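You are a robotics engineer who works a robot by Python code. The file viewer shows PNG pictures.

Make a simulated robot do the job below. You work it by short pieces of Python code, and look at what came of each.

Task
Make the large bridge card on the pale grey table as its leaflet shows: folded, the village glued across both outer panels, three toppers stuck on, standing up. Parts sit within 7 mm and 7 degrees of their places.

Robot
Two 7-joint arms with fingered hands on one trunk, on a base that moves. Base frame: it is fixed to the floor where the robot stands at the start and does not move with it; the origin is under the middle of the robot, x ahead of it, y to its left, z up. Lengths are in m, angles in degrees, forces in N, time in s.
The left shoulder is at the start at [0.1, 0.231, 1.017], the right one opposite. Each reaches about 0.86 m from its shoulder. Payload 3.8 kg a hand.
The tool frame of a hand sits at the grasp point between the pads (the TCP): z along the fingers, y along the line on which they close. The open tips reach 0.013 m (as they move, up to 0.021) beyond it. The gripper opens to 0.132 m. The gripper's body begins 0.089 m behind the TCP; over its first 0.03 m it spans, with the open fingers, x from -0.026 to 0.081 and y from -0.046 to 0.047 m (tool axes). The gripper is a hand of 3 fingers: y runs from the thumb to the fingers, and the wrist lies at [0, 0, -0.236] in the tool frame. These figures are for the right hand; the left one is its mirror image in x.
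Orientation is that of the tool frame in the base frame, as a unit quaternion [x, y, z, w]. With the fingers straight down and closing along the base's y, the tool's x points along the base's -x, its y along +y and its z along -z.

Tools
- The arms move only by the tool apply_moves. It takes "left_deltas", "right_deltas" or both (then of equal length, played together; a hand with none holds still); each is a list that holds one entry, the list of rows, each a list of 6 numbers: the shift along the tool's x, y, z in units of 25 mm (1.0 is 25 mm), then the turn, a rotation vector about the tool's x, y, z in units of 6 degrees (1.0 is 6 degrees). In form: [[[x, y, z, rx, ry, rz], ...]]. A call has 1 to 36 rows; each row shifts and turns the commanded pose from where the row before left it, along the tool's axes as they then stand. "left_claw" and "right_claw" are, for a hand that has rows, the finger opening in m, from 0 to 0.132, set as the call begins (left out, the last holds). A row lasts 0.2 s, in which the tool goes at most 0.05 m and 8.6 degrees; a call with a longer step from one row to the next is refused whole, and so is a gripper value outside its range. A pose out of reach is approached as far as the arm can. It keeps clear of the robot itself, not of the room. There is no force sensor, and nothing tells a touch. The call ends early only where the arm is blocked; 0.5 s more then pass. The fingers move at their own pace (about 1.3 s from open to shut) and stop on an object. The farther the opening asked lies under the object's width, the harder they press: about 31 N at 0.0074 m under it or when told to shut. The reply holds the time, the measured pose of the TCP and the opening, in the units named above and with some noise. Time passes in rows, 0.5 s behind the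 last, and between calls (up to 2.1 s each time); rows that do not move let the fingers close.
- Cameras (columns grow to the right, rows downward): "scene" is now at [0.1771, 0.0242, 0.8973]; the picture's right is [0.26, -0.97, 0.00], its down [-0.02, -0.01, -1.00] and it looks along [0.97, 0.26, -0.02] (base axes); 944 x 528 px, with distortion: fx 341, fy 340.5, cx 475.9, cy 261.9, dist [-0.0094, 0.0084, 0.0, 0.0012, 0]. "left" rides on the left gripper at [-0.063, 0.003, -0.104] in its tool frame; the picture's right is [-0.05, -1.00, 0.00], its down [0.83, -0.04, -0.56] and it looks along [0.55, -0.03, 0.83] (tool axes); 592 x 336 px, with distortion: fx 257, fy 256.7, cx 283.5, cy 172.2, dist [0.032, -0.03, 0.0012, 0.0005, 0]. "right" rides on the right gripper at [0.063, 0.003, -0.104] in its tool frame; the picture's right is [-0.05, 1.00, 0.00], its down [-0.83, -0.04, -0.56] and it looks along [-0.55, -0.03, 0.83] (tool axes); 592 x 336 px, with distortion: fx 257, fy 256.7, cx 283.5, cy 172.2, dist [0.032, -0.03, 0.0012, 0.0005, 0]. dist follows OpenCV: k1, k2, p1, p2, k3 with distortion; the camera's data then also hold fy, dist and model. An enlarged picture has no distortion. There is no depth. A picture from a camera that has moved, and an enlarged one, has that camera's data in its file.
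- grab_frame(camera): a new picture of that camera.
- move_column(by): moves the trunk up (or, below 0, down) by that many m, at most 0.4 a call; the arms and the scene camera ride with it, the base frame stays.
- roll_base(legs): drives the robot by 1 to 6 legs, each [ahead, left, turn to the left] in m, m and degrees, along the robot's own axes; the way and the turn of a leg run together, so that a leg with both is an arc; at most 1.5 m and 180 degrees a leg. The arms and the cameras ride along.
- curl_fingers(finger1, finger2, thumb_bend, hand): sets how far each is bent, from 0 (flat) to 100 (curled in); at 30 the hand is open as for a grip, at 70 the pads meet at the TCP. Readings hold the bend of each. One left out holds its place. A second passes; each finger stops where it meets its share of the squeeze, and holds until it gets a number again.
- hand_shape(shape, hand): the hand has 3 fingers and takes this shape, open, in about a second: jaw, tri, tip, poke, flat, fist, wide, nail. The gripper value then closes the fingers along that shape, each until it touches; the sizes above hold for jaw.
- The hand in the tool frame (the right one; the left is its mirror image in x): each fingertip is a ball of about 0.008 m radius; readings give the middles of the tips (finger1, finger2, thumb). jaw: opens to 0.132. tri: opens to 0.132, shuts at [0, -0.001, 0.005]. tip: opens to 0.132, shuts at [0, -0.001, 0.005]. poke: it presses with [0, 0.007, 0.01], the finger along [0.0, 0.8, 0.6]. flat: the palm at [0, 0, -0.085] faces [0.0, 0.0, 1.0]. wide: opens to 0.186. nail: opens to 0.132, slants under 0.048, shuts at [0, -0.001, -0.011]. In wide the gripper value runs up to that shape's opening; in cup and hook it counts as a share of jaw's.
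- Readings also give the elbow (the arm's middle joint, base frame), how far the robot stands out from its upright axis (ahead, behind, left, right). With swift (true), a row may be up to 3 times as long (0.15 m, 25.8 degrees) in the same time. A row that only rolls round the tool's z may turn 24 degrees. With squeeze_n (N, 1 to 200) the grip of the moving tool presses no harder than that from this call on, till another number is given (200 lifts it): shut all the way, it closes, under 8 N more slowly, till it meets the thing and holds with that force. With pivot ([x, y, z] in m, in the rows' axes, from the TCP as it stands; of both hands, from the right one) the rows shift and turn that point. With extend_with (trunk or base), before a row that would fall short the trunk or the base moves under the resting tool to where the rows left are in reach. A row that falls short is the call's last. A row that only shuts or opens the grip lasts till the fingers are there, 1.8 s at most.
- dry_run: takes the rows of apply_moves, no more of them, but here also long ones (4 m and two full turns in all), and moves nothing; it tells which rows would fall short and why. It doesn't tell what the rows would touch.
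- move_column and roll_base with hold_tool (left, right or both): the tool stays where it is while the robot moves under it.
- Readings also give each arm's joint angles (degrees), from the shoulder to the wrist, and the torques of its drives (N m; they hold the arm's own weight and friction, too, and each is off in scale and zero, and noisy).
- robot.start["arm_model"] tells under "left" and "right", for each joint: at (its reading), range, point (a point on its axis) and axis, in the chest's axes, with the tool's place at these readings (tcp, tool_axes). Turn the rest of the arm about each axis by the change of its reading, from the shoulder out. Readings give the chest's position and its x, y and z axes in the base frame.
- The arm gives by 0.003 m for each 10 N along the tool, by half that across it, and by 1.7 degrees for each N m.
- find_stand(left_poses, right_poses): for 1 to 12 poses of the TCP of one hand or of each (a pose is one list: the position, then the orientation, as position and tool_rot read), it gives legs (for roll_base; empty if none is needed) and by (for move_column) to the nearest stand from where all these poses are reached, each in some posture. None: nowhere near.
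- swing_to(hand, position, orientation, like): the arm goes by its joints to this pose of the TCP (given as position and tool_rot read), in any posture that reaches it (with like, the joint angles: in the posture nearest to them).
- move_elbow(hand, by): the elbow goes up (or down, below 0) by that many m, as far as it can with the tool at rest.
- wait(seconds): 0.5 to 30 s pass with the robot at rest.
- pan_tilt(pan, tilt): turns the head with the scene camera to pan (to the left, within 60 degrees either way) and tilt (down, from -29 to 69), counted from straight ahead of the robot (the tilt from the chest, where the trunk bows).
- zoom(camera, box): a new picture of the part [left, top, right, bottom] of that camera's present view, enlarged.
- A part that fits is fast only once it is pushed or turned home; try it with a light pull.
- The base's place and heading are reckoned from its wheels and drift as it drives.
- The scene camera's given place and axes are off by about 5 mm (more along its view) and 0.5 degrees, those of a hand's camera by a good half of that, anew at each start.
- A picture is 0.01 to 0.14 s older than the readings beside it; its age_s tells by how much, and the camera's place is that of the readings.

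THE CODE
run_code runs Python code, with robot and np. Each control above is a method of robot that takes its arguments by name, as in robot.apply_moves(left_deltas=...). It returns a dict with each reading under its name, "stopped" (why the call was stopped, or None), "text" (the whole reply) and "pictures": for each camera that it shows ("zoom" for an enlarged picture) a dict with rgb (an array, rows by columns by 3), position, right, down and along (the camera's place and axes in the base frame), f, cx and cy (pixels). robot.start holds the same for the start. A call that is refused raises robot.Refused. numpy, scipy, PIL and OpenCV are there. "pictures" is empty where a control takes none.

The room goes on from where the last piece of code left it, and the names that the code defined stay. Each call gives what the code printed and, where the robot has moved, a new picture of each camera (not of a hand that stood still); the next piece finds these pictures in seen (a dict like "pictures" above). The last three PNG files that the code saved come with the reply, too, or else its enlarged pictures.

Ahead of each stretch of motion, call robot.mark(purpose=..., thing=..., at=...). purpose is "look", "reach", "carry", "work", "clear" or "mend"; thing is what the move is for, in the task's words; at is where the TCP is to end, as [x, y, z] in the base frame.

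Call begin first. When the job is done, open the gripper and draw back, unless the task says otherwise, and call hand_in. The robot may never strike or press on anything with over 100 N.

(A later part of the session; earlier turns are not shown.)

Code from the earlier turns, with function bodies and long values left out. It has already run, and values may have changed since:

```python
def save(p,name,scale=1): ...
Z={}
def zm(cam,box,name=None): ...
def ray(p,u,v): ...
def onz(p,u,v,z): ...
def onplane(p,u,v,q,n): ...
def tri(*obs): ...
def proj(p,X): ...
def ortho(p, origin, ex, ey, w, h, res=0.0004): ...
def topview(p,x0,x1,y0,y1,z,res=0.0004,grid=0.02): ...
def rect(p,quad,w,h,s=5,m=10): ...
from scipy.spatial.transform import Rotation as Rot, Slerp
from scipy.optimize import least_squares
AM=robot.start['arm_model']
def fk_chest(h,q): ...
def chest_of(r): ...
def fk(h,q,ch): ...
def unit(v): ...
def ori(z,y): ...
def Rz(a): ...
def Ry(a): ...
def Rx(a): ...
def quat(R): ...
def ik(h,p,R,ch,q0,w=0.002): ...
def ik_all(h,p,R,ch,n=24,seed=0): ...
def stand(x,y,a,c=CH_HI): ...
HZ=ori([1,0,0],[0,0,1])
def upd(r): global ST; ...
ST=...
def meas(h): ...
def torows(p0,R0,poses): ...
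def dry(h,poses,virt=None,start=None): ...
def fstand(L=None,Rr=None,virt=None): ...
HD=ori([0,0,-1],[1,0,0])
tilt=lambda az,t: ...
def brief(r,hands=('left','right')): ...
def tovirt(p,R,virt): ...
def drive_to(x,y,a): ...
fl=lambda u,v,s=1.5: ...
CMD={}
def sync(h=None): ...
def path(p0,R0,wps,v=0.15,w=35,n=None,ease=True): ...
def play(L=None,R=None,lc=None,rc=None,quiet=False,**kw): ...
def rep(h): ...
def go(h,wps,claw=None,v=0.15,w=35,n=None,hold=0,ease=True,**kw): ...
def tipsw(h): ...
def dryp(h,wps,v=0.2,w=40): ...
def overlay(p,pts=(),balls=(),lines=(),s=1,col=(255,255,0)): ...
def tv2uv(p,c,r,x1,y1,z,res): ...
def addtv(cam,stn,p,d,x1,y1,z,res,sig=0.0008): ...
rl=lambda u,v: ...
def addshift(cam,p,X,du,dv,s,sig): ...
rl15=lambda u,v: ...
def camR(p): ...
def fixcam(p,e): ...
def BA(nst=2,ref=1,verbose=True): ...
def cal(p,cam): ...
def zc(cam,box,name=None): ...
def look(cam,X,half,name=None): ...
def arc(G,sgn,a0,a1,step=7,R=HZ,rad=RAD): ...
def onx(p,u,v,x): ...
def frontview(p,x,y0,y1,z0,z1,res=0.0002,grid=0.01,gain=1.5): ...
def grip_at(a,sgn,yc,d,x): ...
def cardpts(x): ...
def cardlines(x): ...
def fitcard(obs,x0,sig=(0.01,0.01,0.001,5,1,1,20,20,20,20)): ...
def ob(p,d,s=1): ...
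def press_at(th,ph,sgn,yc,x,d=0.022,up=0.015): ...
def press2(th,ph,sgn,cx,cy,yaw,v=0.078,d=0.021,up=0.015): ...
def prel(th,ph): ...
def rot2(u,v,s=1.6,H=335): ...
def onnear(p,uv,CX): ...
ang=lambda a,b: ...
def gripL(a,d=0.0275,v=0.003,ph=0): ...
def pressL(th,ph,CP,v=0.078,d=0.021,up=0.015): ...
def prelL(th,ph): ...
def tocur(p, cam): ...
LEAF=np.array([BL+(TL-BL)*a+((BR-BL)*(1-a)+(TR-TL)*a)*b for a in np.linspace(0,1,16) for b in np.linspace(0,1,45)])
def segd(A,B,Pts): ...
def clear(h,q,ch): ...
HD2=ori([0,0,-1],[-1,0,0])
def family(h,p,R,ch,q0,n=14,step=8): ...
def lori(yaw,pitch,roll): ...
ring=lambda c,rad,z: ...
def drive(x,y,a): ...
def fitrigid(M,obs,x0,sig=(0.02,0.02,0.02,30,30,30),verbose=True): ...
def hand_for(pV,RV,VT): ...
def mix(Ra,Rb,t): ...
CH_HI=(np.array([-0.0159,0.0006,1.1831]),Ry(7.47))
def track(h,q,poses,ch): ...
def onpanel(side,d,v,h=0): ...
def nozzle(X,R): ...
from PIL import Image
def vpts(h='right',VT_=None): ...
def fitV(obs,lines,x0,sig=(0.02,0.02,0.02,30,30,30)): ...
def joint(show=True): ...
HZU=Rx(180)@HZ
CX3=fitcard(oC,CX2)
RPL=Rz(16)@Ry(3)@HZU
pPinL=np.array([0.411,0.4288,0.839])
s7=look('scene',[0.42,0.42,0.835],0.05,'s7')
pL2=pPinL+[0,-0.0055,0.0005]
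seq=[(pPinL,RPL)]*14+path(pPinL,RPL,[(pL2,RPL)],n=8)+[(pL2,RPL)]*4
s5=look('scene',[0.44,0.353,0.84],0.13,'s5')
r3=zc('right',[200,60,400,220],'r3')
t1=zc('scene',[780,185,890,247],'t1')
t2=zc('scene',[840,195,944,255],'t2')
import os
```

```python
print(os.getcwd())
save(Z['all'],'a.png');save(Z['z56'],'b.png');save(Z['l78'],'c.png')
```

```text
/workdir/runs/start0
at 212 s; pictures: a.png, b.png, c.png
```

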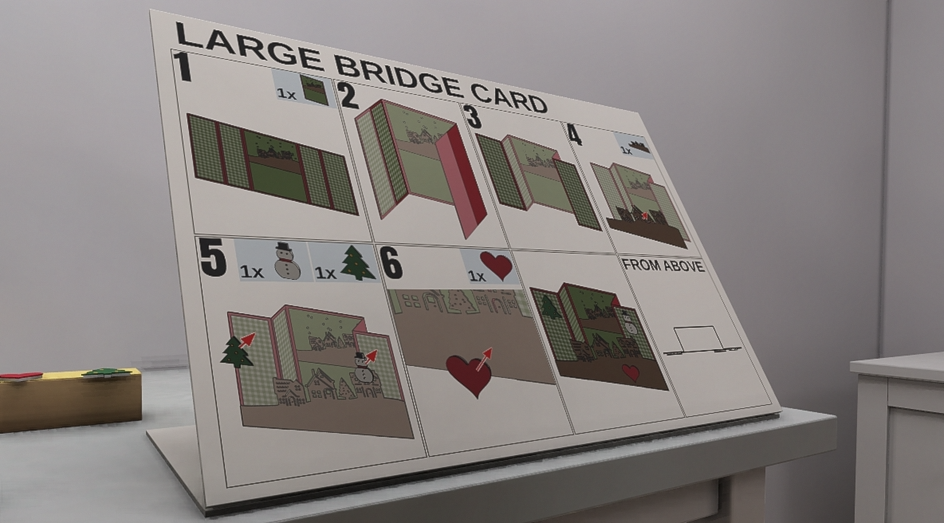

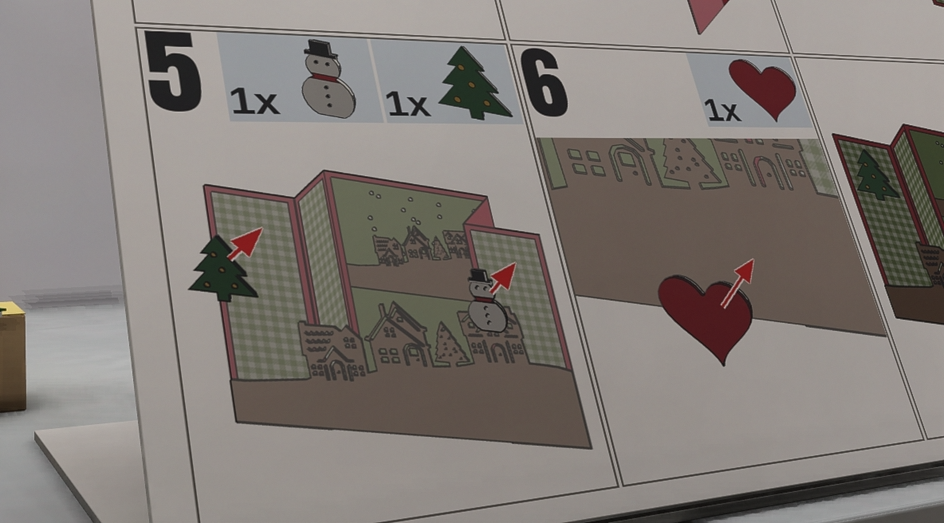

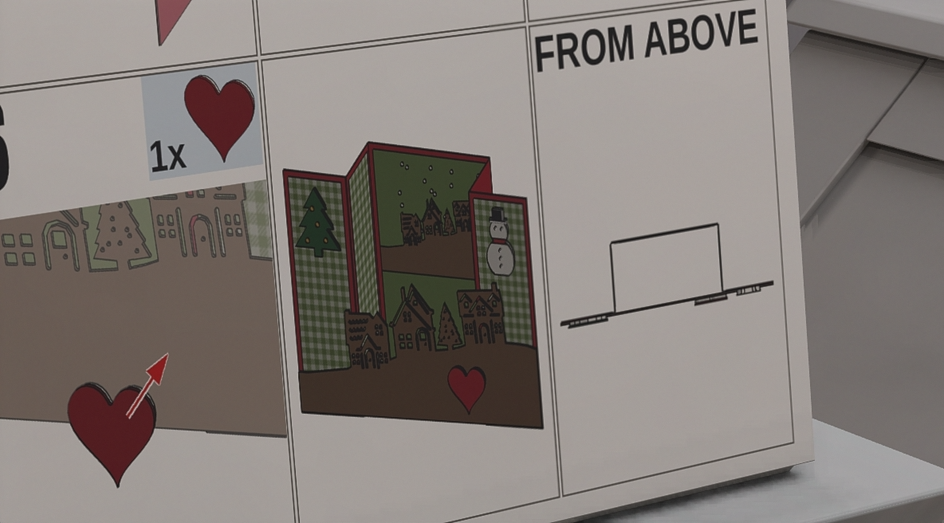

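```python
print(np.round(HD,2),np.round(HD2,2))
print(AM['right']['range'],AM['left']['range'])
HY=np.array([[-1,0,0],[0,1,0],[0,0,-1.]])   # down, fingers on +y
def best(h,p,R,ch,n=16):
    out=ik_all(h,np.array(p),R,ch,n=n)
    return [(q.round(0),e.round(2),round(m),round(clear(h,q,ch),3)) for q,e,m in out]
for b in [(0.07,0.15,22),(0.07,0.15,10),(0.09,0.17,10)]:
    ch=stand(*b) if True else None
    print(b)
    for nm,p,R in [('tree HD2',(0.70,-0.0915,0.835),HD2),('tree HY',(0.70,-0.0915,0.835),HY)]:
        o=best('right',p,R,ch);print(' ',nm,len(o))
        for x in o[::3]+o[-1:]: print('     ',x)
```

```text
[[-0.  1.  0.]
 [ 1.  0.  0.]
 [ 0.  0. -1.]] [[-0. -1.  0.]
 [-1.  0.  0.]
 [-0.  0. -1.]]
[[-66.0, 170.0], [-23.0, 147.0], [-147.0, 147.0], [2.0, 144.0], [-164.0, 164.0], [-115.0, 115.0], [-172.0, 172.0]] [[-66.0, 170.0], [-23.0, 147.0], [-147.0, 147.0], [2.0, 144.0], [-164.0, 164.0], [-115.0, 115.0], [-172.0, 172.0]]
(0.07, 0.15, 22)
  tree HD2 7
      (array([  40.,   36.,   11.,   74.,   28., -113., -165.]), array([ 0.42, -0.15,  0.98]), 2, np.float64(-0.049))
      (array([  43.,   59.,  -24.,   74., -116.,   94.,   32.]), array([ 0.43, -0.23,  1.06]), 21, np.float64(-0.049))
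      (array([103.,  15., 138.,  74.,  77.,  62., -42.]), array([0.48, 0.07, 1.21]), 9, np.float64(0.036))
      (array([103.,  15., 138.,  74.,  77.,  62., -42.]), array([0.48, 0.07, 1.21]), 9, np.float64(0.036))
  tree HY 11
      (array([  39.,   41.,    4.,   74., -143.,  110.,  110.]), array([ 0.42, -0.17,  0.99]), 5, np.float64(-0.047))
      (array([  43.,   58.,  -23.,   74., -116.,   95.,  122.]), array([ 0.43, -0.23,  1.06]), 20, np.float64(-0.05))
      (array([ 57.,  71., -58.,  75.,  86., -78., -53.]), array([ 0.45, -0.24,  1.14]), 37, np.float64(-0.019))
      (array([ 106.,   21.,  147.,   74., -113.,  -55., -130.]), array([0.49, 0.05, 1.23]), 0, np.float64(0.037))
      (array([ 106.,   63., -147.,   74.,  -39.,   43.,  110.]), array([ 0.49, -0.15,  1.27]), 0, np.float64(0.025))
(0.07, 0.15, 10)
  tree HD2 7
      (array([ 74.,   0.,  72.,  57., 128.,  96., -24.]), array([0.42, 0.01, 1.06]), 19, np.float64(0.004))
      (array([  62.,   44.,  -38.,   57., -118.,   92.,   25.]), array([ 0.42, -0.2 ,  1.07]), 23, np.float64(-0.043))
      (array([ 103.,   44., -144.,   56.,  -29.,   51.,   13.]), array([ 0.46, -0.13,  1.24]), 3, np.float64(0.014))
      (array([ 103.,   44., -144.,   56.,  -29.,   51.,   13.]), array([ 0.46, -0.13,  1.24]), 3, np.float64(0.014))
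  tree HY 9
      (array([  57.,   21.,   13.,   56.,   10., -107.,  -86.]), array([ 0.41, -0.11,  1.01]), 8, np.float64(-0.037))
      (array([ 60.,  42., -32.,  56.,  57., -94., -66.]), array([ 0.42, -0.19,  1.06]), 21, np.float64(-0.046))
      (array([  95.,    2.,  119.,   57.,  -91.,  -75., -122.]), array([0.44, 0.03, 1.15]), 25, np.float64(0.019))
      (array([ 104.,   42., -147.,   56.,  -26.,   50.,  101.]), array([ 0.46, -0.13,  1.24]), 0, np.float64(0.015))
(0.09, 0.17, 10)
  tree HD2 8
      (array([ 71.,  -1.,  70.,  65., 130., 100., -29.]), array([0.43, 0.03, 1.04]), 15, np.float64(0.011))
      (array([  57.,   48.,  -35.,   65., -117.,   93.,   27.]), array([ 0.42, -0.2 ,  1.07]), 22, np.float64(-0.046))
      (array([102.,   6., 135.,  65.,  77.,  66., -37.]), array([0.46, 0.05, 1.19]), 12, np.float64(0.03))
      (array([ 106.,   47., -147.,   64.,  -30.,   46.,   13.]), array([ 0.47, -0.13,  1.26]), 0, np.float64(0.02))
  tree HY 8
      (array([  51.,   35.,   -9.,   64., -142.,  105.,  107.]), array([ 0.41, -0.16,  1.02]), 10, np.float64(-0.047))
      (array([  58.,   49.,  -39.,   65., -115.,   92.,  118.]), array([ 0.42, -0.21,  1.07]), 23, np.float64(-0.044))
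      (array([ 106.,   11.,  147.,   65., -115.,  -59., -125.]), array([0.47, 0.03, 1.22]), 0, np.float64(0.031))
      (array([ 106.,   47., -147.,   65.,  -30.,   46.,  103.]), array([ 0.47, -0.13,  1.26]), 0, np.float64(0.02))
at 212 s; pictures: none, as the robot has not moved
```

```python
def ik3(h,p,R,ch,q0,q3):
    rg=np.array(AM[h]['range']);q0=np.clip(np.array(q0,float),rg[:,0]+0.5,rg[:,1]-0.5)
    def f(q):
        pp,RR,_=fk(h,q,ch)
        return np.r_[(pp-p)*10,Rot.from_matrix(RR@R.T).as_rotvec(),0.3*np.radians(q[2]-q3)]
    s=least_squares(f,q0,bounds=(rg[:,0],rg[:,1]),x_scale=50,max_nfev=50)
    return s.x,np.linalg.norm(s.fun[:6])
print(CH_HI, LEAF.min(0),LEAF.max(0))
qn=np.array(ST['right_joint angles'])
for b in [(0.07,0.15,22),(0.07,0.20,15),(0.09,0.22,15),(0.09,0.22,5),(0.11,0.24,10),(0.11,0.24,0),(0.09,0.22,25),(0.12,0.2,20)]:
    ch=stand(*b);s=''
    for q3 in (-80,-100,-120,-140):
        q,e=ik3('right',np.array([0.70,-0.0915,0.835]),HD2,ch,[70,60,q3,70,-80,65,20],q3)
        s+=' | %d: c %.3f e %.3f el %s'%(q3,clear('right',q,ch),e,fk('right',q,ch)[2][3].round(2))
    print(b,'sh',fk('right',q,ch)[2][1].round(2),s,q.round(0))
```

```text
(array([-0.0159,  0.0006,  1.1831]), array([[ 0.9915,  0.    ,  0.13  ],
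       [ 0.    ,  1.    ,  0.    ],
       [-0.13  ,  0.    ,  0.9915]])) [ 0.4518 -0.5362  0.8031] [ 0.6029 -0.113   1.0647]
(0.07, 0.15, 22) sh [ 0.19 -0.06  1.2 ]  | -80: c -0.004 e 0.000 el [ 0.46 -0.23  1.18] | -100: c 0.007 e 0.000 el [ 0.47 -0.22  1.21] | -120: c 0.016 e 0.000 el [ 0.48 -0.2   1.24] | -140: c 0.023 e 0.000 el [ 0.49 -0.16  1.27] [ 103.   66. -140.   74.  -46.   45.   24.]
(0.07, 0.2, 15) sh [ 0.16 -0.02  1.2 ]  | -80: c -0.011 e 0.000 el [ 0.43 -0.19  1.17] | -100: c -0.000 e 0.000 el [ 0.44 -0.18  1.2 ] | -120: c 0.009 e 0.000 el [ 0.45 -0.16  1.23] | -140: c 0.017 e 0.000 el [ 0.46 -0.13  1.25] [ 101.   58. -140.   63.  -39.   49.   13.]
(0.09, 0.22, 15) sh [ 0.18 -0.    1.2 ]  | -80: c -0.008 e 0.000 el [ 0.44 -0.2   1.17] | -100: c 0.003 e 0.000 el [ 0.45 -0.18  1.2 ] | -120: c 0.012 e 0.000 el [ 0.46 -0.16  1.23] | -140: c 0.020 e 0.000 el [ 0.47 -0.13  1.26] [ 102.   63. -140.   70.  -43.   47.   15.]
(0.09, 0.22, 5) sh [ 0.14 -0.01  1.2 ]  | -80: c -0.016 e 0.000 el [ 0.42 -0.17  1.15] | -100: c -0.006 e 0.000 el [ 0.43 -0.16  1.18] | -120: c 0.004 e 0.000 el [ 0.44 -0.14  1.21] | -140: c 0.012 e 0.000 el [ 0.45 -0.11  1.23] [ 101.   46. -140.   54.  -33.   53.    7.]
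(0.11, 0.24, 10) sh [0.18 0.01 1.2 ]  | -80: c -0.010 e 0.000 el [ 0.43 -0.19  1.17] | -100: c 0.001 e 0.000 el [ 0.44 -0.18  1.2 ] | -120: c 0.011 e 0.000 el [ 0.46 -0.16  1.23] | -140: c 0.020 e 0.000 el [ 0.47 -0.12  1.26] [ 103.   59. -140.   69.  -42.   47.   13.]
(0.11, 0.24, 0) sh [0.14 0.   1.2 ]  | -80: c -0.018 e 0.000 el [ 0.42 -0.16  1.15] | -100: c -0.007 e 0.000 el [ 0.43 -0.15  1.18] | -120: c 0.003 e 0.000 el [ 0.44 -0.13  1.21] | -140: c 0.012 e 0.000 el [ 0.45 -0.1   1.23] [ 101.   42. -140.   52.  -32.   53.    5.]
(0.09, 0.22, 25) sh [0.22 0.02 1.2 ]  | -80: c 0.003 e 0.000 el [ 0.46 -0.2   1.2 ] | -100: c 0.010 e 0.000 el [ 0.46 -0.19  1.23] | -120: c 0.017 e 0.000 el [ 0.47 -0.17  1.25] | -140: c 0.024 e 0.000 el [ 0.49 -0.15  1.27] [ 102.   81. -140.   81.  -54.   44.   21.]
(0.12, 0.2, 20) sh [ 0.23 -0.01  1.2 ]  | -80: c 0.002 e 0.000 el [ 0.47 -0.23  1.19] | -100: c 0.012 e 0.000 el [ 0.48 -0.22  1.22] | -120: c 0.020 e 0.000 el [ 0.49 -0.2   1.25] | -140: c 0.028 e 0.000 el [ 0.5  -0.17  1.28] [ 105.   75. -140.   86.  -57.   43.   28.]
at 212 s; pictures: none, as the robot has not moved
```

```python
print({k:robot.start[k] for k in ('left_position','left_tool_rot','right_position','right_tool_rot','stands out','chest position') if k in robot.start})
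HYm=np.array([[1,0,0],[0,-1,0],[0,0,-1.]])
B=(0.13,0.04,-20);ch=stand(*B)
print('left shoulder',fk('left',np.array(ST['left_joint angles']),ch)[2][1])
def show(h,nm,p,R,ch,n=14):
    o=ik_all(h,np.array(p),R,ch,n=n);print(nm,len(o))
    for q,e,m in o[::3]+o[-1:]: print('     ',q.round(0),e.round(2),round(m), round(clear(h,q,ch),3))
show('left','tree HD2',(0.70,-0.0915,0.835),HD2,ch)
show('left','tree HD',(0.70,-0.0915,0.835),HD,ch)
show('left','treeplace HD2',(0.505,0.42,0.842),HD2,ch)
show('left','treeplace HD',(0.505,0.42,0.842),HD,ch)
show('left','heartplace HYm',(0.422,0.316,0.842),HYm,ch)
show('left','heartplace HY',(0.422,0.316,0.842),HY,ch)
show('left','tree pinch',(0.505,0.42,0.842),lori(-45,13,0),ch)
show('left','heart pinch',(0.418,0.316,0.842),lori(-15,0,0),ch)
show('right','snow pinch',(0.505,0.283,0.842),Rz(48)@Ry(13)@HZU,ch)
```

```text
{'left_position': [0.3693, 0.2381, 1.0733], 'left_tool_rot': [-0.001, 1.0, 0.001, 0.0], 'right_position': [0.2861, -0.1043, 1.1163], 'right_tool_rot': [0.0, 1.0, -0.001, 0.0], 'stands out': [0.457, 0.289, 0.542, 0.432], 'chest position': [0.0552, 0.0001, 1.0023]}
left shoulder [0.2206 0.2635 1.1783]
tree HD2 7
      [  71.   14.  -37.   49. -133.   96.   55.] [0.51 0.14 1.06] 19 0.043
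      [  76.   19.  -54.   49. -116.   89.   60.] [0.53 0.15 1.09] 26 0.047
      [ 107.   17. -135.   49.  -34.   55.   51.] [0.52 0.1  1.22] 12 0.046
      [ 107.   17. -135.   49.  -34.   55.   51.] [0.52 0.1  1.22] 12 0.046
tree HD 9
      [  68.    9.  -23.   49.   32. -100.   50.] [0.5  0.13 1.04] 15 0.039
      [ 78.  20. -58.  49.  68. -88.  61.] [0.53 0.15 1.1 ] 27 0.047
      [102. -20. 122.  49. -95. -74.  10.] [ 0.42 -0.01  1.15] 3 0.007
      [ 106.   17. -134.   49.  144.  -56.   51.] [0.52 0.1  1.22] 13 0.046
treeplace HD2 8
      [ -17.   55.   26.  124. -117.  104.   30.] [0.24 0.54 1.02] 11 0.472
      [-41.  90.  22. 122. -99.  66.  42.] [0.29 0.58 1.2 ] 22 0.479
      [ 113.   33.  144.  124.   97.   45. -109.] [0.55 0.21 1.29] 3 0.325
      [ 23. 117. -59. 126. -90.  41.  44.] [0.35 0.53 1.3 ] 18 0.46
treeplace HD 8
      [ -11.   45.   30.  124.   56. -115.   24.] [0.24 0.51 0.97] 0 0.47
      [ 37. 116. -72. 126.  89. -42.  44.] [0.34 0.54 1.3 ] 18 0.456
      [170. 100. 147. 121.  87. -35.  46.] [0.37 0.52 1.32] 0 0.468
      [-39. 147. -21. 122. -18.   8. 170.] [0.44 0.4  1.37] 0 0.478
heartplace HYm 4
      [ -66.  112.   34.  143. -114.   51.  172.] [0.36 0.53 1.28] 0 0.38
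      [-52. 113.  20. 144.  66. -50.  -7.] [0.37 0.53 1.28] 0 0.38
      [-52. 113.  20. 144.  66. -50.  -7.] [0.37 0.53 1.28] 0 0.38
heartplace HY 4
      [-66. 112.  34. 143.  66. -51. 172.] [0.36 0.53 1.27] 0 0.38
      [ -52.  113.   20.  144. -114.   50.   -7.] [0.37 0.53 1.28] 0 0.38
      [ -52.  113.   20.  144. -114.   50.   -7.] [0.37 0.53 1.28] 0 0.38
tree pinch 10
      [  4.   3.  87. 100. -95. 112.  99.] [0.22 0.31 0.86] 3 0.414
      [-38.  31.  33.  99. -46.  58.  81.] [0.07 0.49 0.99] 28 0.478
      [ -44.   87.  -24.   98. -129.  -61. -172.] [0.25 0.59 1.18] 0 0.479
      [ -4.  98. -77. 100.  66.  75.  -2.] [0.33 0.57 1.19] 40 0.468
      [ -4.  98. -77. 100.  66.  75.  -2.] [0.33 0.57 1.19] 40 0.468
heart pinch 5
      [-47. -23.  31. 120. -57.  53.  65.] [-0.03  0.21  0.97] 0 0.393
      [  18.   70. -117.  121.   91.  115.  -49.] [0.36 0.52 1.04] 0 0.393
      [ -6.  73. -87. 121. -96. -98. 132.] [0.29 0.56 1.06] 17 0.393
snow pinch 7
      [  4. -23. -51.  81.  22. -25. 139.] [ 0.1  -0.05  0.89] 0 0.207
      [   4.  -23.  -51.   81. -158.   25.  -41.] [ 0.1  -0.05  0.89] 0 0.207
      [ 65.  -6. -99.  82. -33. -41. -81.] [ 0.33 -0.17  0.99] 17 0.123
      [ 65.  -6. -99.  82. -33. -41. -81.] [ 0.33 -0.17  0.99] 17 0.123
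at 212 s; pictures: none, as the robot has not moved
```

```python
B=(0.125,0.0,-17)
def loc2w(p,R,b=None):
    b=b if b is not None else ST['robot x, y, heading'];T=Rz(b[2]);return T@np.array(p,float)+[b[0],b[1],0],T@R
def w2loc(p,R,b):
    T=Rz(-b[2]);return T@(np.array(p,float)-[b[0],b[1],0]),T@R
pR,RR=loc2w([0.36,-0.15,0.92],Rz(18)@Ry(13)@HZU);print(pR)
pLc,RLc=loc2w(*w2loc([0.505,0.015,0.935],lori(-48,10,-90),B));print(pLc)
pc=CMD['right'][0]
wR=[(pc+[-0.034,0.001,0],RPL),(np.array([0.36,0.34,0.865]),Rz(25)@Ry(6)@HZU),(pR,RR)]
dryp('right',wR)
dryp('left',[(pLc,RLc)])
ch=stand(*B)
def track(h,q,poses,ch,every=4):
    for i,(p,R) in enumerate(poses):
        q,e=ik(h,p,R,ch,q)
        if i%every==0 or i==len(poses)-1: print('  ',p.round(3),q.round(0),'el',fk(h,q,ch)[2][3].round(2),'e %.3f'%e)
    return q
q=track('left',np.array(ST['left_joint angles']),path(*CMD['left'],[(pLc,RLc)]),chest_of(ST))
HZUl=Rx(180)@HZ
RB2=lori(-48,12,-90)
seq=path(np.array([0.505,0.015,0.935]),lori(-48,10,-90),[(np.array([0.5251,-0.0114,0.8441]),RB2),(np.array([0.49,0.03,0.86]),RB2),(np.array([0.56,0.05,0.98]),lori(-48,45,-110)),(np.array([0.70,-0.09,0.90]),HD2),(np.array([0.70,-0.09,0.835]),HD2),(np.array([0.66,0.05,0.91]),HD2),(np.array([0.505,0.42,0.86]),HD2),(np.array([0.47,0.47,0.86]),Rz(-48)@Ry(13)@HZUl),(np.array([0.505,0.42,0.84]),Rz(-48)@Ry(13)@HZUl)],v=0.2,w=40)
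q=track('left',q,seq,ch)
```

```text
[0.3952 0.1593 0.92  ]
[0.2788 0.409  0.935 ]
every row is in reach
right fingertips at the last pose, as now bent (base frame): [[0.405, 0.151, 0.899], [0.388, 0.169, 0.899], [0.402, 0.165, 0.939]]
every row is in reach
left fingertips at the last pose, as now bent (base frame): [[0.29, 0.428, 0.945], [0.285, 0.429, 0.922], [0.281, 0.387, 0.934]]
   [0.384 0.523 0.949] [  4.  27.  -9. 122.  31. -27.  69.] el [-0.14  0.51  0.89] e 0.000
   [0.316 0.45  0.94 ] [ -9.  22. -11. 136.  30. -32.  74.] el [-0.2   0.45  0.88] e 0.000
   [0.279 0.409 0.935] [-17.  20. -15. 142.  30. -33.  75.] el [-0.24  0.41  0.89] e 0.000
   [0.512 0.006 0.914] [-17.  21. -16. 138.  30. -29.  74.] el [0.13 0.36 0.89] e 0.000
   [0.49 0.03 0.86] [-22.  27. -19. 132.  33. -17.  71.] el [0.11 0.4  0.92] e 0.000
   [0.544 0.049 0.968] [ 12.  36.  -0. 144.  49. -83. 115.] el [0.32 0.39 0.92] e 0.135
   [0.593 0.039 0.978] [  31.   25.   -6.  138.   32. -111.  141.] el [0.39 0.29 0.92] e 0.000
   [ 0.638 -0.003  0.968] [  45.   24.  -17.  121.   27. -115.  172.] el [0.45 0.25 0.96] e 0.032
   [ 0.676 -0.052  0.948] [  58.  -21.   20.   94.  -33. -115.  152.] el [0.38 0.02 0.99] e 0.000
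   [ 0.698 -0.086  0.916] [  79.  -23.   54.   65.  -48. -107.  172.] el [ 0.41 -0.02  1.07] e 0.105
   [ 0.698 -0.084  0.84 ] [108. -23. 128.  64. -91. -69. 172.] el [ 0.4  -0.05  1.17] e 0.104
   [0.657 0.06  0.91 ] [119. -22. 131.  94. -94. -75. 150.] el [ 0.39 -0.06  1.22] e 0.000
   [0.594 0.222 0.893] [114. -11. 130. 116. -87. -72. 116.] el [ 0.44 -0.02  1.22] e 0.000
   [0.529 0.372 0.867] [102.   9. 127. 121. -81. -73.  86.] el [0.52 0.09 1.2 ] e 0.000
   [0.498 0.431 0.86 ] [ 96.  24. 128. 123. -72. -80.  61.] el [0.54 0.18 1.19] e 0.000
   [0.482 0.454 0.86 ] [  85.   47.  137.  117.  -67. -104.   27.] el [0.53 0.31 1.17] e 0.000
   [0.472 0.468 0.86 ] [  76.   59.  147.  103.  -75. -115.   10.] el [0.5  0.39 1.15] e 0.176
   [0.496 0.433 0.845] [  77.   53.  147.  101.  -75. -115.    4.] el [0.51 0.36 1.14] e 0.415
   [0.505 0.42  0.84 ] [  77.   50.  147.  101.  -72. -115.    5.] el [0.52 0.34 1.14] e 0.413
at 212 s; pictures: scene
```

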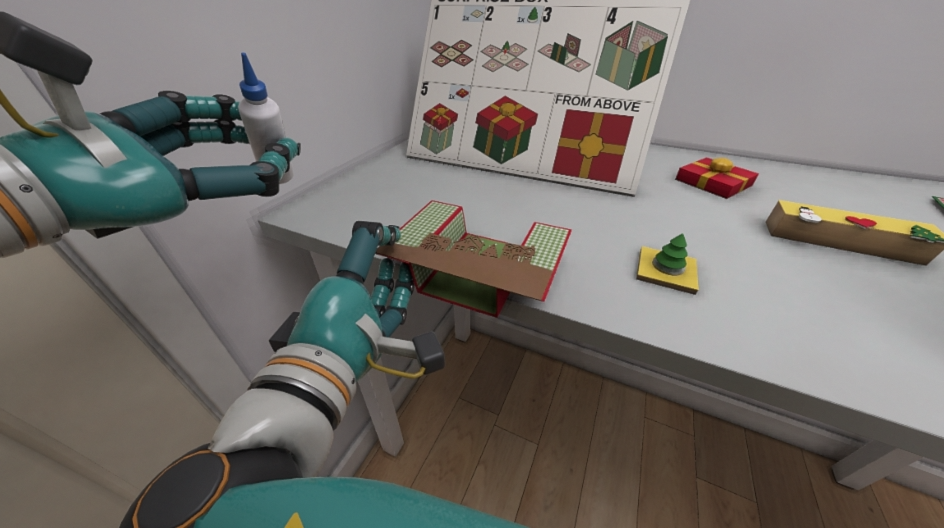

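```python
def ikm(h,p,R,ch,q0,wc=0.02):
    """IK with a pull away from the joint limits, like a posture-picking arm"""
    rg=np.array(AM[h]['range']);q0=np.clip(np.array(q0,float),rg[:,0]+0.5,rg[:,1]-0.5)
    def f(q):
        pp,RR,_=fk(h,q,ch);m=np.minimum(q-rg[:,0],rg[:,1]-q)
        return np.r_[(pp-p)*10,Rot.from_matrix(RR@R.T).as_rotvec(),0.01*np.radians(q-q0),wc*np.radians(np.maximum(0,20-m))]
    s=least_squares(f,q0,bounds=(rg[:,0],rg[:,1]),x_scale=50,max_nfev=40)
    return s.x,np.linalg.norm(s.fun[:6])
def track(h,q,poses,ch,every=4):
    for i,(p,R) in enumerate(poses):
        q,e=ikm(h,p,R,ch,q)
        if i%every==0 or i==len(poses)-1: print('  ',p.round(3),q.round(0),'el',fk(h,q,ch)[2][3].round(2),'e %.3f'%e)
    return q
q=np.array([-17,20,-15,142,30,-33,75.])
RTP=lori(-56,14,0)
wp=[(np.array([0.5251,-0.0114,0.8441]),RB2),(np.array([0.495,0.022,0.87]),RB2),(np.array([0.56,0.05,0.96]),lori(-40,40,-60)),(np.array([0.70,-0.09,0.90]),HD),(np.array([0.70,-0.09,0.835]),HD),(np.array([0.66,0.05,0.91]),HD),(np.array([0.505,0.42,0.86]),HD),(np.array([0.48,0.47,0.86]),RTP),(np.array([0.505,0.42,0.84]),RTP),(np.array([0.48,0.47,0.86]),RTP),(np.array([0.58,0.3,0.92]),lori(-30,60,-40)),(np.array([0.695,0.012,0.84]),HY),(np.array([0.6,0.15,0.92]),HY),(np.array([0.495,0.283,0.84]),HY)]
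seq=path(np.array([0.505,0.015,0.935]),lori(-48,10,-90),wp,v=0.2,w=40)
q=track('left',q,seq,stand(*B))
```

```text
[0.512 0.006 0.912] [-17.  21. -16. 137.  31. -29.  73.] el [0.13 0.36 0.89] e 0.000
   [0.495 0.023 0.871] [-21.  25. -18. 134.  33. -21.  71.] el [0.11 0.39 0.91] e 0.000
   [0.54  0.048 0.952] [  4.  31.  -0. 144.  44. -75.  72.] el [0.26 0.38 0.9 ] e 0.164
   [0.621 0.004 0.951] [  41.   38.  -19.  123.   46. -100.   81.] el [0.45 0.32 0.98] e 0.000
   [ 0.699 -0.088  0.908] [ 75.  26. -46.  65.  62. -98.  63.] el [0.53 0.17 1.1 ] e 0.000
   [ 0.691 -0.056  0.86 ] [ 71.  28. -49.  66.  63. -96.  61.] el [0.52 0.19 1.08] e 0.000
   [0.644 0.096 0.908] [ 64.  59. -50. 100.  79. -95.  68.] el [0.5  0.36 1.12] e 0.000
   [0.576 0.261 0.886] [ 41.  90. -44. 119.  86. -78.  58.] el [0.4  0.49 1.19] e 0.000
   [0.517 0.395 0.863] [ 26. 115. -54. 121.  96. -48.  37.] el [0.32 0.51 1.3 ] e 0.000
   [0.497 0.436 0.86 ] [ 29. 125. -76. 123. 113. -18.   2.] el [0.29 0.5  1.34] e 0.000
   [0.487 0.457 0.86 ] [ 101.  141. -144.  110.  150.  -27.  -76.] el [0.16 0.53 1.25] e 0.000
   [0.481 0.468 0.86 ] [ 109.  147. -147.  102.  155.  -43. -100.] el [0.13 0.53 1.22] e 0.319
   [0.504 0.423 0.841] [ 113.  147. -147.  108.  144.  -38.  -97.] el [0.14 0.53 1.21] e 0.628
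   [0.492 0.452 0.883] [ 108.  147. -147.  104.  164.  -42. -100.] el [0.13 0.52 1.22] e 0.236
   [0.538 0.377 0.91 ] [  97.  138. -136.  125.  150.  -13.  -54.] el [0.17 0.53 1.26] e 0.000
   [0.585 0.289 0.92 ] [-20. 142. -19. 130. 151.   8.  15.] el [0.37 0.4  1.4 ] e 0.000
   [0.636 0.168 0.893] [-54. 147.  35. 115.  80. -31. 130.] el [0.45 0.35 1.34] e 0.001
   [0.682 0.048 0.853] [-66. 147.  48. 108.  83. -18. 152.] el [0.46 0.36 1.3 ] e 0.723
   [0.688 0.022 0.849] [-66. 147.  48. 107.  93. -16. 165.] el [0.46 0.36 1.3 ] e 0.942
   [0.6  0.15 0.92] [-60. 147.  51. 105. 113. -54. 151.] el [0.45 0.35 1.32] e 0.000
   [0.518 0.255 0.871] [-51. 132.  29. 124.  96. -43. 155.] el [0.41 0.43 1.32] e 0.000
   [0.495 0.283 0.84 ] [-52. 131.  21. 127.  88. -36. 158.] el [0.4  0.43 1.32] e 0.000
at 212 s; pictures: none, as the robot has not moved
```

```python
pc=CMD['right'][0]
wR=[(pc+[-0.034,0.001,0],RPL),(np.array([0.372,0.37,0.885]),Rz(18)@Ry(10)@HZU),(np.array([0.40,0.24,0.95]),Rz(20)@Ry(30)@HZU)]
dryp('right',wR)
robot.mark(purpose='clear',thing='card',at=[0.40,0.24,0.95])
seq=path(*CMD['right'],wR[:1],v=0.07)[:-1]+path(*wR[0],wR[1:],v=0.16,w=30)
play(R=seq,rc=0.026)
robot.mark(purpose='reach',thing='tree topper',at=[0.70,-0.09,0.84])
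r=upd(robot.hand_shape(shape='nail',hand='right'));rep('right')
pr=cal(robot.grab_frame(camera='right')['pictures']['right'],'right')
s5=look('scene',[0.44,0.353,0.84],0.13,'s5')
save(pr,'a.png',2);save(s5,'b.png')
```

```text
right hand would fall short: row 7, 8, 9 (row 7: the arm would meet the robot's body; short by 0.036 m and 5.0 degrees; no clear posture reaches the last pose from here; it does with the base -0.071 m ahead and 0.071 to the left; it does with the tool turned by [5.0, -14.0, 0.0] degrees about the base axes; with extend_with the robot looks for a place from which the rows are in reach)
right fingertips at the last pose, as now bent (base frame): [[0.4, 0.227, 0.93], [0.391, 0.25, 0.93], [0.414, 0.245, 0.966]]
t 214.7 right [0.3798 0.3105 0.9209] err mm [-20.2  70.5 -29.1] rot [  3.4 -10.1  -1. ] open 0.0268 bend [62.0, 63.0, 62.0]
    q [25.5, 8.0, -61.3, 120.9, -48.9, -95.1, -120.0] elbow [0.2226, -0.0271, 0.8727] tq [6.1, -3.41, 1.2, 3.43, -1.0, 0.45, 0.01]
    tips [[0.0113, 0.0215, 0.0049], [-0.0113, 0.0209, 0.0048], [-0.0004, -0.0223, 0.0035]]
t 215.6 right [0.3798 0.3108 0.9209] err mm [-20.2  70.8 -29.1] rot [  3.4 -10.2  -1.2] open 0.1309 bend [31.0, 31.0, 32.0]
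    q [25.5, 7.9, -61.4, 120.8, -49.1, -95.1, -119.9] elbow [0.2224, -0.0284, 0.874] tq [5.87, -3.34, 1.52, 3.6, -0.9, 0.56, 0.0]
    tips [[0.0121, 0.0716, 0.0059], [-0.012, 0.0729, 0.0066], [0.0001, -0.0747, 0.0049]]
at 216 s; pictures: scene, right, a.png, b.png
```

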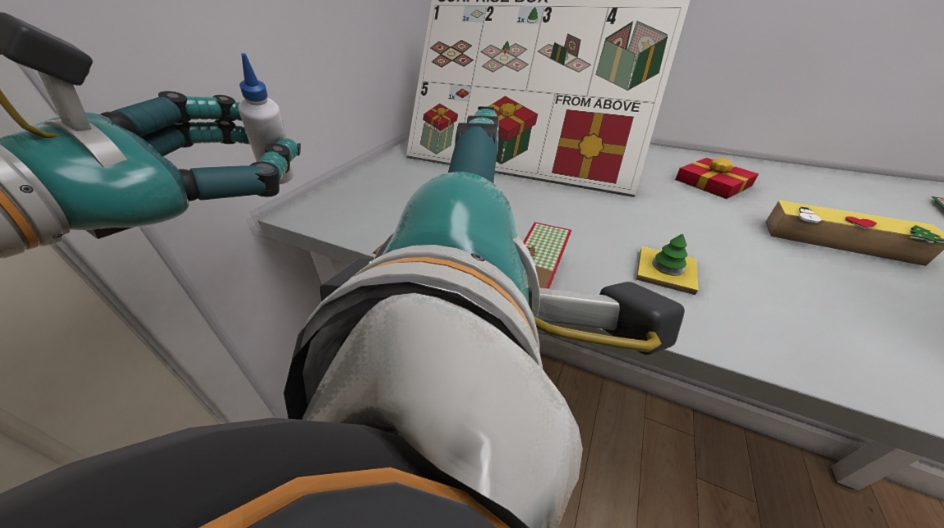

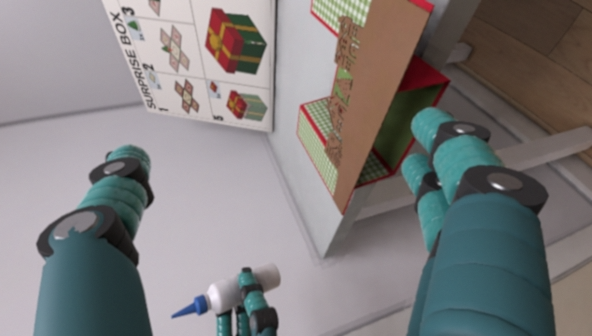

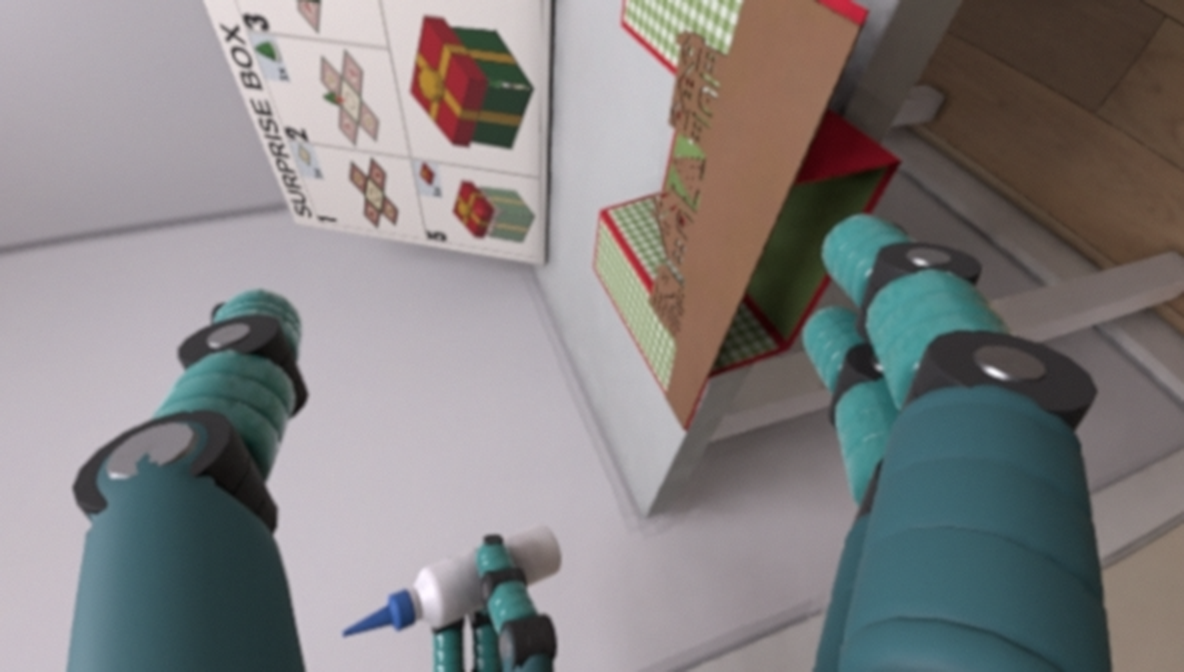

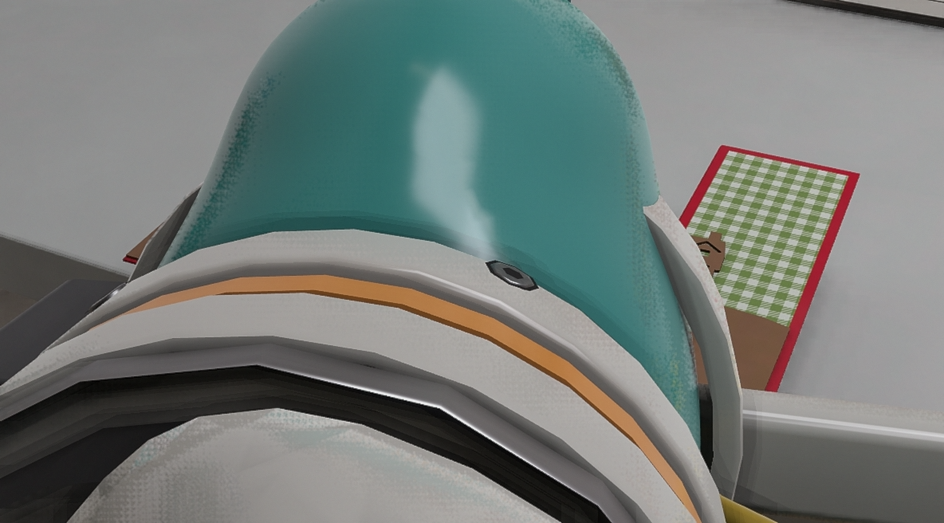

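```python
sync('right')
_play0=play
def play(L=None,R=None,lc=None,rc=None,quiet=False,**kw):
    r=_play0(L=L,R=R,lc=lc,rc=rc,quiet=quiet,**kw)
    for h,s in (('left',L),('right',R)):
        if s:
            p,Rm=meas(h);e=np.linalg.norm(p-CMD[h][0]);a=np.degrees(Rot.from_matrix(Rm@CMD[h][1].T).magnitude())
            if e>0.008 or a>3: print('!! FELL SHORT',h,round(e,4),round(a,1),r['text'][:400]);sync(h)
    return r
def ok(h,poses,start=None):
    ps=poses if len(poses)<=36 else [poses[i] for i in np.linspace(0,len(poses)-1,36).round().astype(int)]
    t=dry(h,ps,start=start or CMD[h])
    if not t.startswith('every row'): raise RuntimeError(t)
    return poses
wR=[(np.array([0.41,0.19,0.925]),Rz(15)@Ry(20)@HZU),(np.array([0.50,0.07,0.96]),Rz(10)@Ry(35)@HZU)]
dryp('right',wR)
A=(0.07,0.15,22);chA=stand(*A)
q=track('right',np.array(ST['right_joint angles']),path(*CMD['right'],wR),chest_of(ST))
for nm,p in (('tree',(0.70,-0.0915,0.835)),('tree hi',(0.70,-0.0915,0.89)),('pre',(0.695,-0.04,0.92)),('snow',(0.70,0.0125,0.835))):
  for q3 in (-100,-120,-135):
    for q0 in ([90,66,q3,74,120,-50,-156],[90,66,q3,74,-60,50,24]):
        qq,e=ik3('right',np.array(p),HD2,chA,q0,q3);print(nm,qq.round(0),fk('right',qq,chA)[2][3].round(2),round(clear('right',qq,chA),3),round(e,3))
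```

```text
right hand would fall short: row 1, 2, 3, 4, 5, 6, 7, 8, 9 (row 1: the arm would meet the robot's body; short by 0.009 m and 0.0 degrees; another posture of the arm reaches the last pose; with extend_with the robot looks for a place from which the rows are in reach)
right fingertips at the last pose, as now bent (base frame): [[0.467, 0.053, 0.895], [0.463, 0.076, 0.895], [0.548, 0.079, 1.016]]
   [0.381 0.301 0.921] [  25.    9.  -61.  123.  -49.  -95. -120.] el [ 0.22 -0.04  0.87] e 0.000
   [0.406 0.201 0.924] [  16.   22.  -55.  137.  -47.  -93. -122.] el [ 0.21 -0.13  0.88] e 0.000
   [0.459 0.111 0.942] [  -6.  -14.  -16.  144.  -35.  -71. -172.] el [ 0.04 -0.01  0.87] e 0.080
   [0.5  0.07 0.96] [  13.   -3.   -2.  144.  -22.  -97. -172.] el [ 0.16 -0.03  0.86] e 0.096
tree [  82.   74. -100.   75.  106.  -61. -145.] [ 0.47 -0.22  1.21] 0.007 0.0
tree [  82.   74. -100.   75.  -74.   61.   35.] [ 0.47 -0.22  1.21] 0.007 0.0
tree [  94.   72. -120.   75.  117.  -53. -148.] [ 0.48 -0.2   1.24] 0.016 0.0
tree [  94.   72. -120.   75.  -63.   53.   32.] [ 0.48 -0.2   1.24] 0.016 0.0
tree [ 101.   68. -135.   74.  129.  -47. -153.] [ 0.48 -0.17  1.26] 0.021 0.0
tree [ 101.   68. -135.   74.  -51.   47.   27.] [ 0.48 -0.17  1.26] 0.021 0.0
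tree hi [  88.   78. -100.   78.  107.  -66. -144.] [ 0.46 -0.23  1.24] 0.047 0.0
tree hi [  88.   78. -100.   78.  -73.   66.   36.] [ 0.46 -0.23  1.24] 0.047 0.0
tree hi [ 100.   76. -120.   78.  117.  -59. -148.] [ 0.46 -0.21  1.27] 0.047 0.0
tree hi [ 100.   76. -120.   78.  -63.   59.   32.] [ 0.46 -0.21  1.27] 0.047 0.0
tree hi [ 108.   72. -135.   78.  127.  -53. -152.] [ 0.47 -0.19  1.29] 0.047 0.0
tree hi [ 108.   72. -135.   78.  -53.   53.   28.] [ 0.47 -0.19  1.29] 0.047 0.0
pre [  93.   75. -100.   81.  106.  -70. -137.] [ 0.47 -0.21  1.25] 0.065 0.0
pre [  93.   75. -100.   81.  -74.   70.   43.] [ 0.47 -0.21  1.25] 0.065 0.0
pre [ 106.   72. -120.   81.  117.  -62. -141.] [ 0.47 -0.19  1.29] 0.065 0.0
pre [ 105.   72. -120.   81.  -63.   62.   39.] [ 0.47 -0.19  1.29] 0.065 0.0
pre [ 114.   68. -135.   80.  127.  -56. -145.] [ 0.47 -0.17  1.31] 0.065 0.0
pre [ 114.   68. -135.   80.  -53.   56.   35.] [ 0.47 -0.17  1.31] 0.065 0.0
snow [  86.   63. -100.   73.  104.  -63. -134.] [ 0.49 -0.16  1.2 ] 0.028 0.0
snow [  86.   63. -100.   73.  -76.   63.   46.] [ 0.49 -0.16  1.2 ] 0.028 0.0
snow [  97.   60. -120.   73.  118.  -54. -138.] [ 0.5  -0.13  1.24] 0.048 0.0
snow [  97.   60. -120.   73.  -62.   54.   42.] [ 0.5  -0.13  1.24] 0.048 0.0
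snow [ 104.   55. -135.   73.  131.  -47. -144.] [ 0.5  -0.11  1.26] 0.063 0.0
snow [ 104.   56. -135.   73.  -49.   47.   37.] [ 0.5  -0.11  1.26] 0.063 0.0
at 216 s; pictures: scene
```

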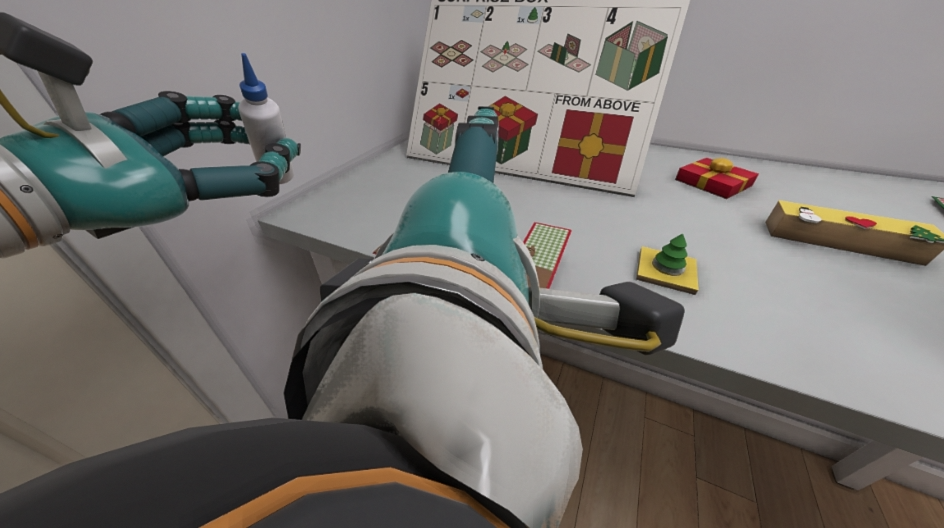

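```python
p0,R0=CMD['right']
wR=[(p0+[0.008,-0.01,0.003],Rz(17)@Ry(11)@HZU),(np.array([0.45,0.19,0.935]),Rz(12)@Ry(11)@HZU),(np.array([0.55,0.07,0.96]),Rz(5)@Ry(25)@HZU)]
dryp('right',wR)
q=track('right',np.array(ST['right_joint angles']),path(*CMD['right'],wR),chest_of(ST))
def simswing(h,q0,q1,ch,n=11):
    for t in np.linspace(0,1,n):
        q=q0+(np.array(q1)-q0)*t;p,R,pts=fk(h,q,ch);print('  %.1f'%t,p.round(3),'z',R[:,2].round(2),'el',pts[3].round(2),'wr',pts[5].round(2),'clr %.3f'%clear(h,q,ch))
for q1 in ([106,72,-120,81,117,-62,-141],[105,72,-120,81,-63,62,39]):
    simswing('right',q,q1,chA);print()
```

```text
every row is in reach
right fingertips at the last pose, as now bent (base frame): [[0.527, 0.057, 0.89], [0.525, 0.081, 0.89], [0.587, 0.074, 1.023]]
   [0.382 0.309 0.922] [  26.    9.  -62.  120.  -51.  -94. -118.] el [ 0.22 -0.03  0.87] e 0.000
   [0.424 0.234 0.931] [  22.   21.  -59.  127.  -54.  -92. -114.] el [ 0.24 -0.1   0.88] e 0.000
   [0.49  0.135 0.944] [  17.   34.  -42.  138.  -36.  -90. -117.] el [ 0.25 -0.18  0.91] e 0.000
   [0.55 0.07 0.96] [  17.   41.  -22.  138.  -13.  -90. -122.] el [ 0.27 -0.21  0.93] e 0.000
  0.0 [0.613 0.044 0.961] z [ 0.91  0.03 -0.42] el [ 0.32 -0.22  0.93] wr [0.4  0.04 1.06] clr 0.100
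  0.1 [0.605 0.114 0.919] z [ 0.81  0.19 -0.56] el [ 0.36 -0.21  0.96] wr [0.42 0.07 1.05] clr 0.078
  0.2 [0.59  0.154 0.877] z [ 0.67  0.26 -0.69] el [ 0.4  -0.2   0.98] wr [0.43 0.09 1.04] clr 0.060
  0.3 [0.578 0.166 0.839] z [ 0.53  0.23 -0.81] el [ 0.43 -0.19  1.02] wr [0.45 0.11 1.03] clr 0.048
  0.4 [0.573 0.153 0.811] z [ 0.41  0.15 -0.9 ] el [ 0.46 -0.18  1.05] wr [0.48 0.12 1.02] clr 0.045
  0.5 [0.578 0.125 0.797] z [ 0.29  0.04 -0.96] el [ 0.48 -0.17  1.09] wr [0.51 0.12 1.02] clr 0.048
  0.6 [0.592 0.089 0.797] z [ 0.19 -0.07 -0.98] el [ 0.49 -0.17  1.13] wr [0.55 0.1  1.03] clr 0.047
  0.7 [0.611 0.052 0.813] z [ 0.1  -0.13 -0.99] el [ 0.49 -0.17  1.18] wr [0.59 0.08 1.05] clr 0.046
  0.8 [0.634 0.019 0.84 ] z [ 0.02 -0.14 -0.99] el [ 0.49 -0.17  1.22] wr [0.63 0.05 1.07] clr 0.050
  0.9 [ 0.661 -0.009  0.877] z [-0.02 -0.09 -1.  ] el [ 0.48 -0.18  1.25] wr [0.67 0.01 1.11] clr 0.063
  1.0 [ 0.693 -0.033  0.922] z [-0.    0.01 -1.  ] el [ 0.47 -0.19  1.29] wr [ 0.69 -0.03  1.16] clr 0.068

  0.0 [0.613 0.044 0.961] z [ 0.91  0.03 -0.42] el [ 0.32 -0.22  0.93] wr [0.4  0.04 1.06] clr 0.100
  0.1 [0.636 0.132 0.999] z [ 0.94  0.27 -0.22] el [ 0.36 -0.21  0.96] wr [0.41 0.07 1.05] clr 0.078
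  0.2 [0.634 0.213 1.028] z [ 0.86  0.51 -0.05] el [ 0.4  -0.2   0.98] wr [0.43 0.09 1.04] clr 0.060
  0.3 [0.614 0.28  1.037] z [0.69 0.72 0.03] el [ 0.43 -0.19  1.02] wr [0.45 0.11 1.03] clr 0.049
  0.4 [0.588 0.325 1.023] z [0.47 0.88 0.  ] el [ 0.46 -0.18  1.05] wr [0.48 0.12 1.02] clr 0.045
  0.5 [0.569 0.341 0.988] z [ 0.26  0.96 -0.13] el [ 0.47 -0.17  1.09] wr [0.51 0.11 1.02] clr 0.048
  0.6 [0.568 0.323 0.943] z [ 0.09  0.93 -0.35] el [ 0.49 -0.17  1.13] wr [0.55 0.1  1.02] clr 0.046
  0.7 [0.587 0.271 0.901] z [-0.    0.81 -0.59] el [ 0.49 -0.17  1.17] wr [0.59 0.08 1.04] clr 0.043
  0.8 [0.622 0.188 0.876] z [-0.03  0.59 -0.81] el [ 0.49 -0.17  1.21] wr [0.63 0.05 1.07] clr 0.046
  0.9 [0.661 0.082 0.88 ] z [-0.02  0.3  -0.95] el [ 0.48 -0.18  1.25] wr [0.66 0.01 1.1 ] clr 0.056
  1.0 [ 0.689 -0.037  0.914] z [-0.02 -0.   -1.  ] el [ 0.47 -0.19  1.28] wr [ 0.69 -0.04  1.15] clr 0.064
at 216 s; pictures: scene
```

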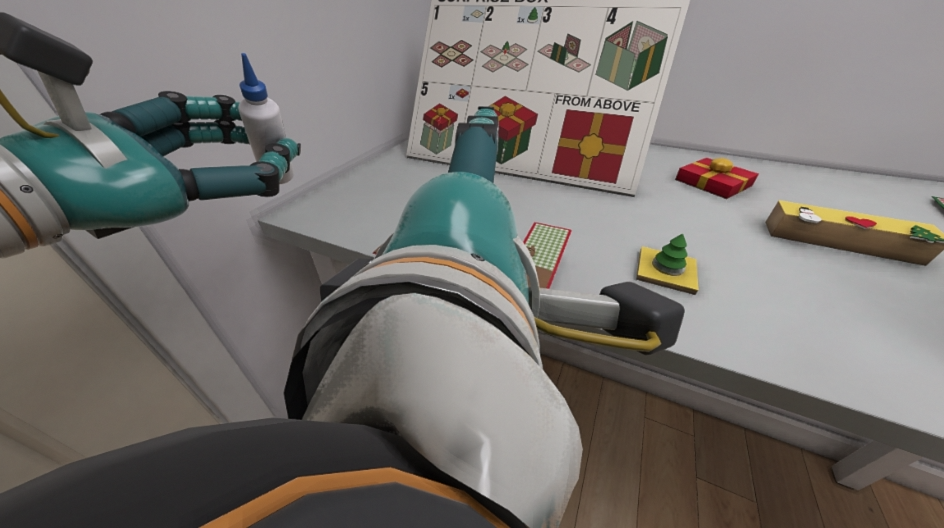

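```python
pA,RA=loc2w(*w2loc([0.69,-0.035,0.935],HD2,A));print(pA)
wR=[(p0+[0.008,-0.01,0.003],Rz(17)@Ry(11)@HZU),(np.array([0.45,0.19,0.935]),Rz(12)@Ry(11)@HZU),(np.array([0.55,0.07,0.95]),Rz(5)@Ry(28)@HZU),(pA,RA)]
seq=[CMD['right']]+path(*CMD['right'],wR,v=0.18,w=38)
ok('right',seq)
q=track('right',np.array(ST['right_joint angles']),seq,chest_of(ST))
robot.mark(purpose='reach',thing='tree topper',at=list(pA))
play(R=seq,rc=0.042)
print(clear('right',np.array(ST['right_joint angles']),chest_of(ST)))
```

```text
[ 0.6338 -0.01    0.935 ]
   [0.38  0.311 0.921] [  26.    8.  -61.  121.  -49.  -95. -120.] el [ 0.22 -0.03  0.87] e 0.000
   [0.415 0.251 0.929] [  23.   18.  -61.  125.  -55.  -92. -114.] el [ 0.24 -0.09  0.88] e 0.000
   [0.499 0.126 0.944] [  17.   36.  -39.  138.  -32.  -90. -117.] el [ 0.26 -0.19  0.91] e 0.000
   [0.571 0.048 0.95 ] [  21.   44.  -13.  134.    9.  -97. -126.] el [ 0.3  -0.21  0.95] e 0.000
   [0.617 0.003 0.946] [  37.   61.  -13.  109.   52. -100. -128.] el [ 0.37 -0.23  1.06] e 0.000
   [ 0.634 -0.01   0.935] [  57.   66.  -36.   81.   77.  -99. -136.] el [ 0.41 -0.21  1.13] e 0.000
t 222.3 right [ 0.6343 -0.0091  0.9324] err mm [ 0.5  0.9 -2.6] rot [0.2 0.3 0.1] open 0.0414 bend [61.0, 61.0, 43.0]
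    q [52.5, 59.3, -23.7, 80.5, 68.1, -106.8, -138.5] elbow [0.408, -0.1904, 1.0933] tq [11.01, 10.73, 4.75, 1.44, -0.03, 0.09, 0.02]
    tips [[0.0125, 0.029, -0.0111], [-0.0122, 0.0286, -0.0109], [-0.0001, -0.0298, -0.0125]]
0.045944032918655495
at 222 s; pictures: scene, right
```

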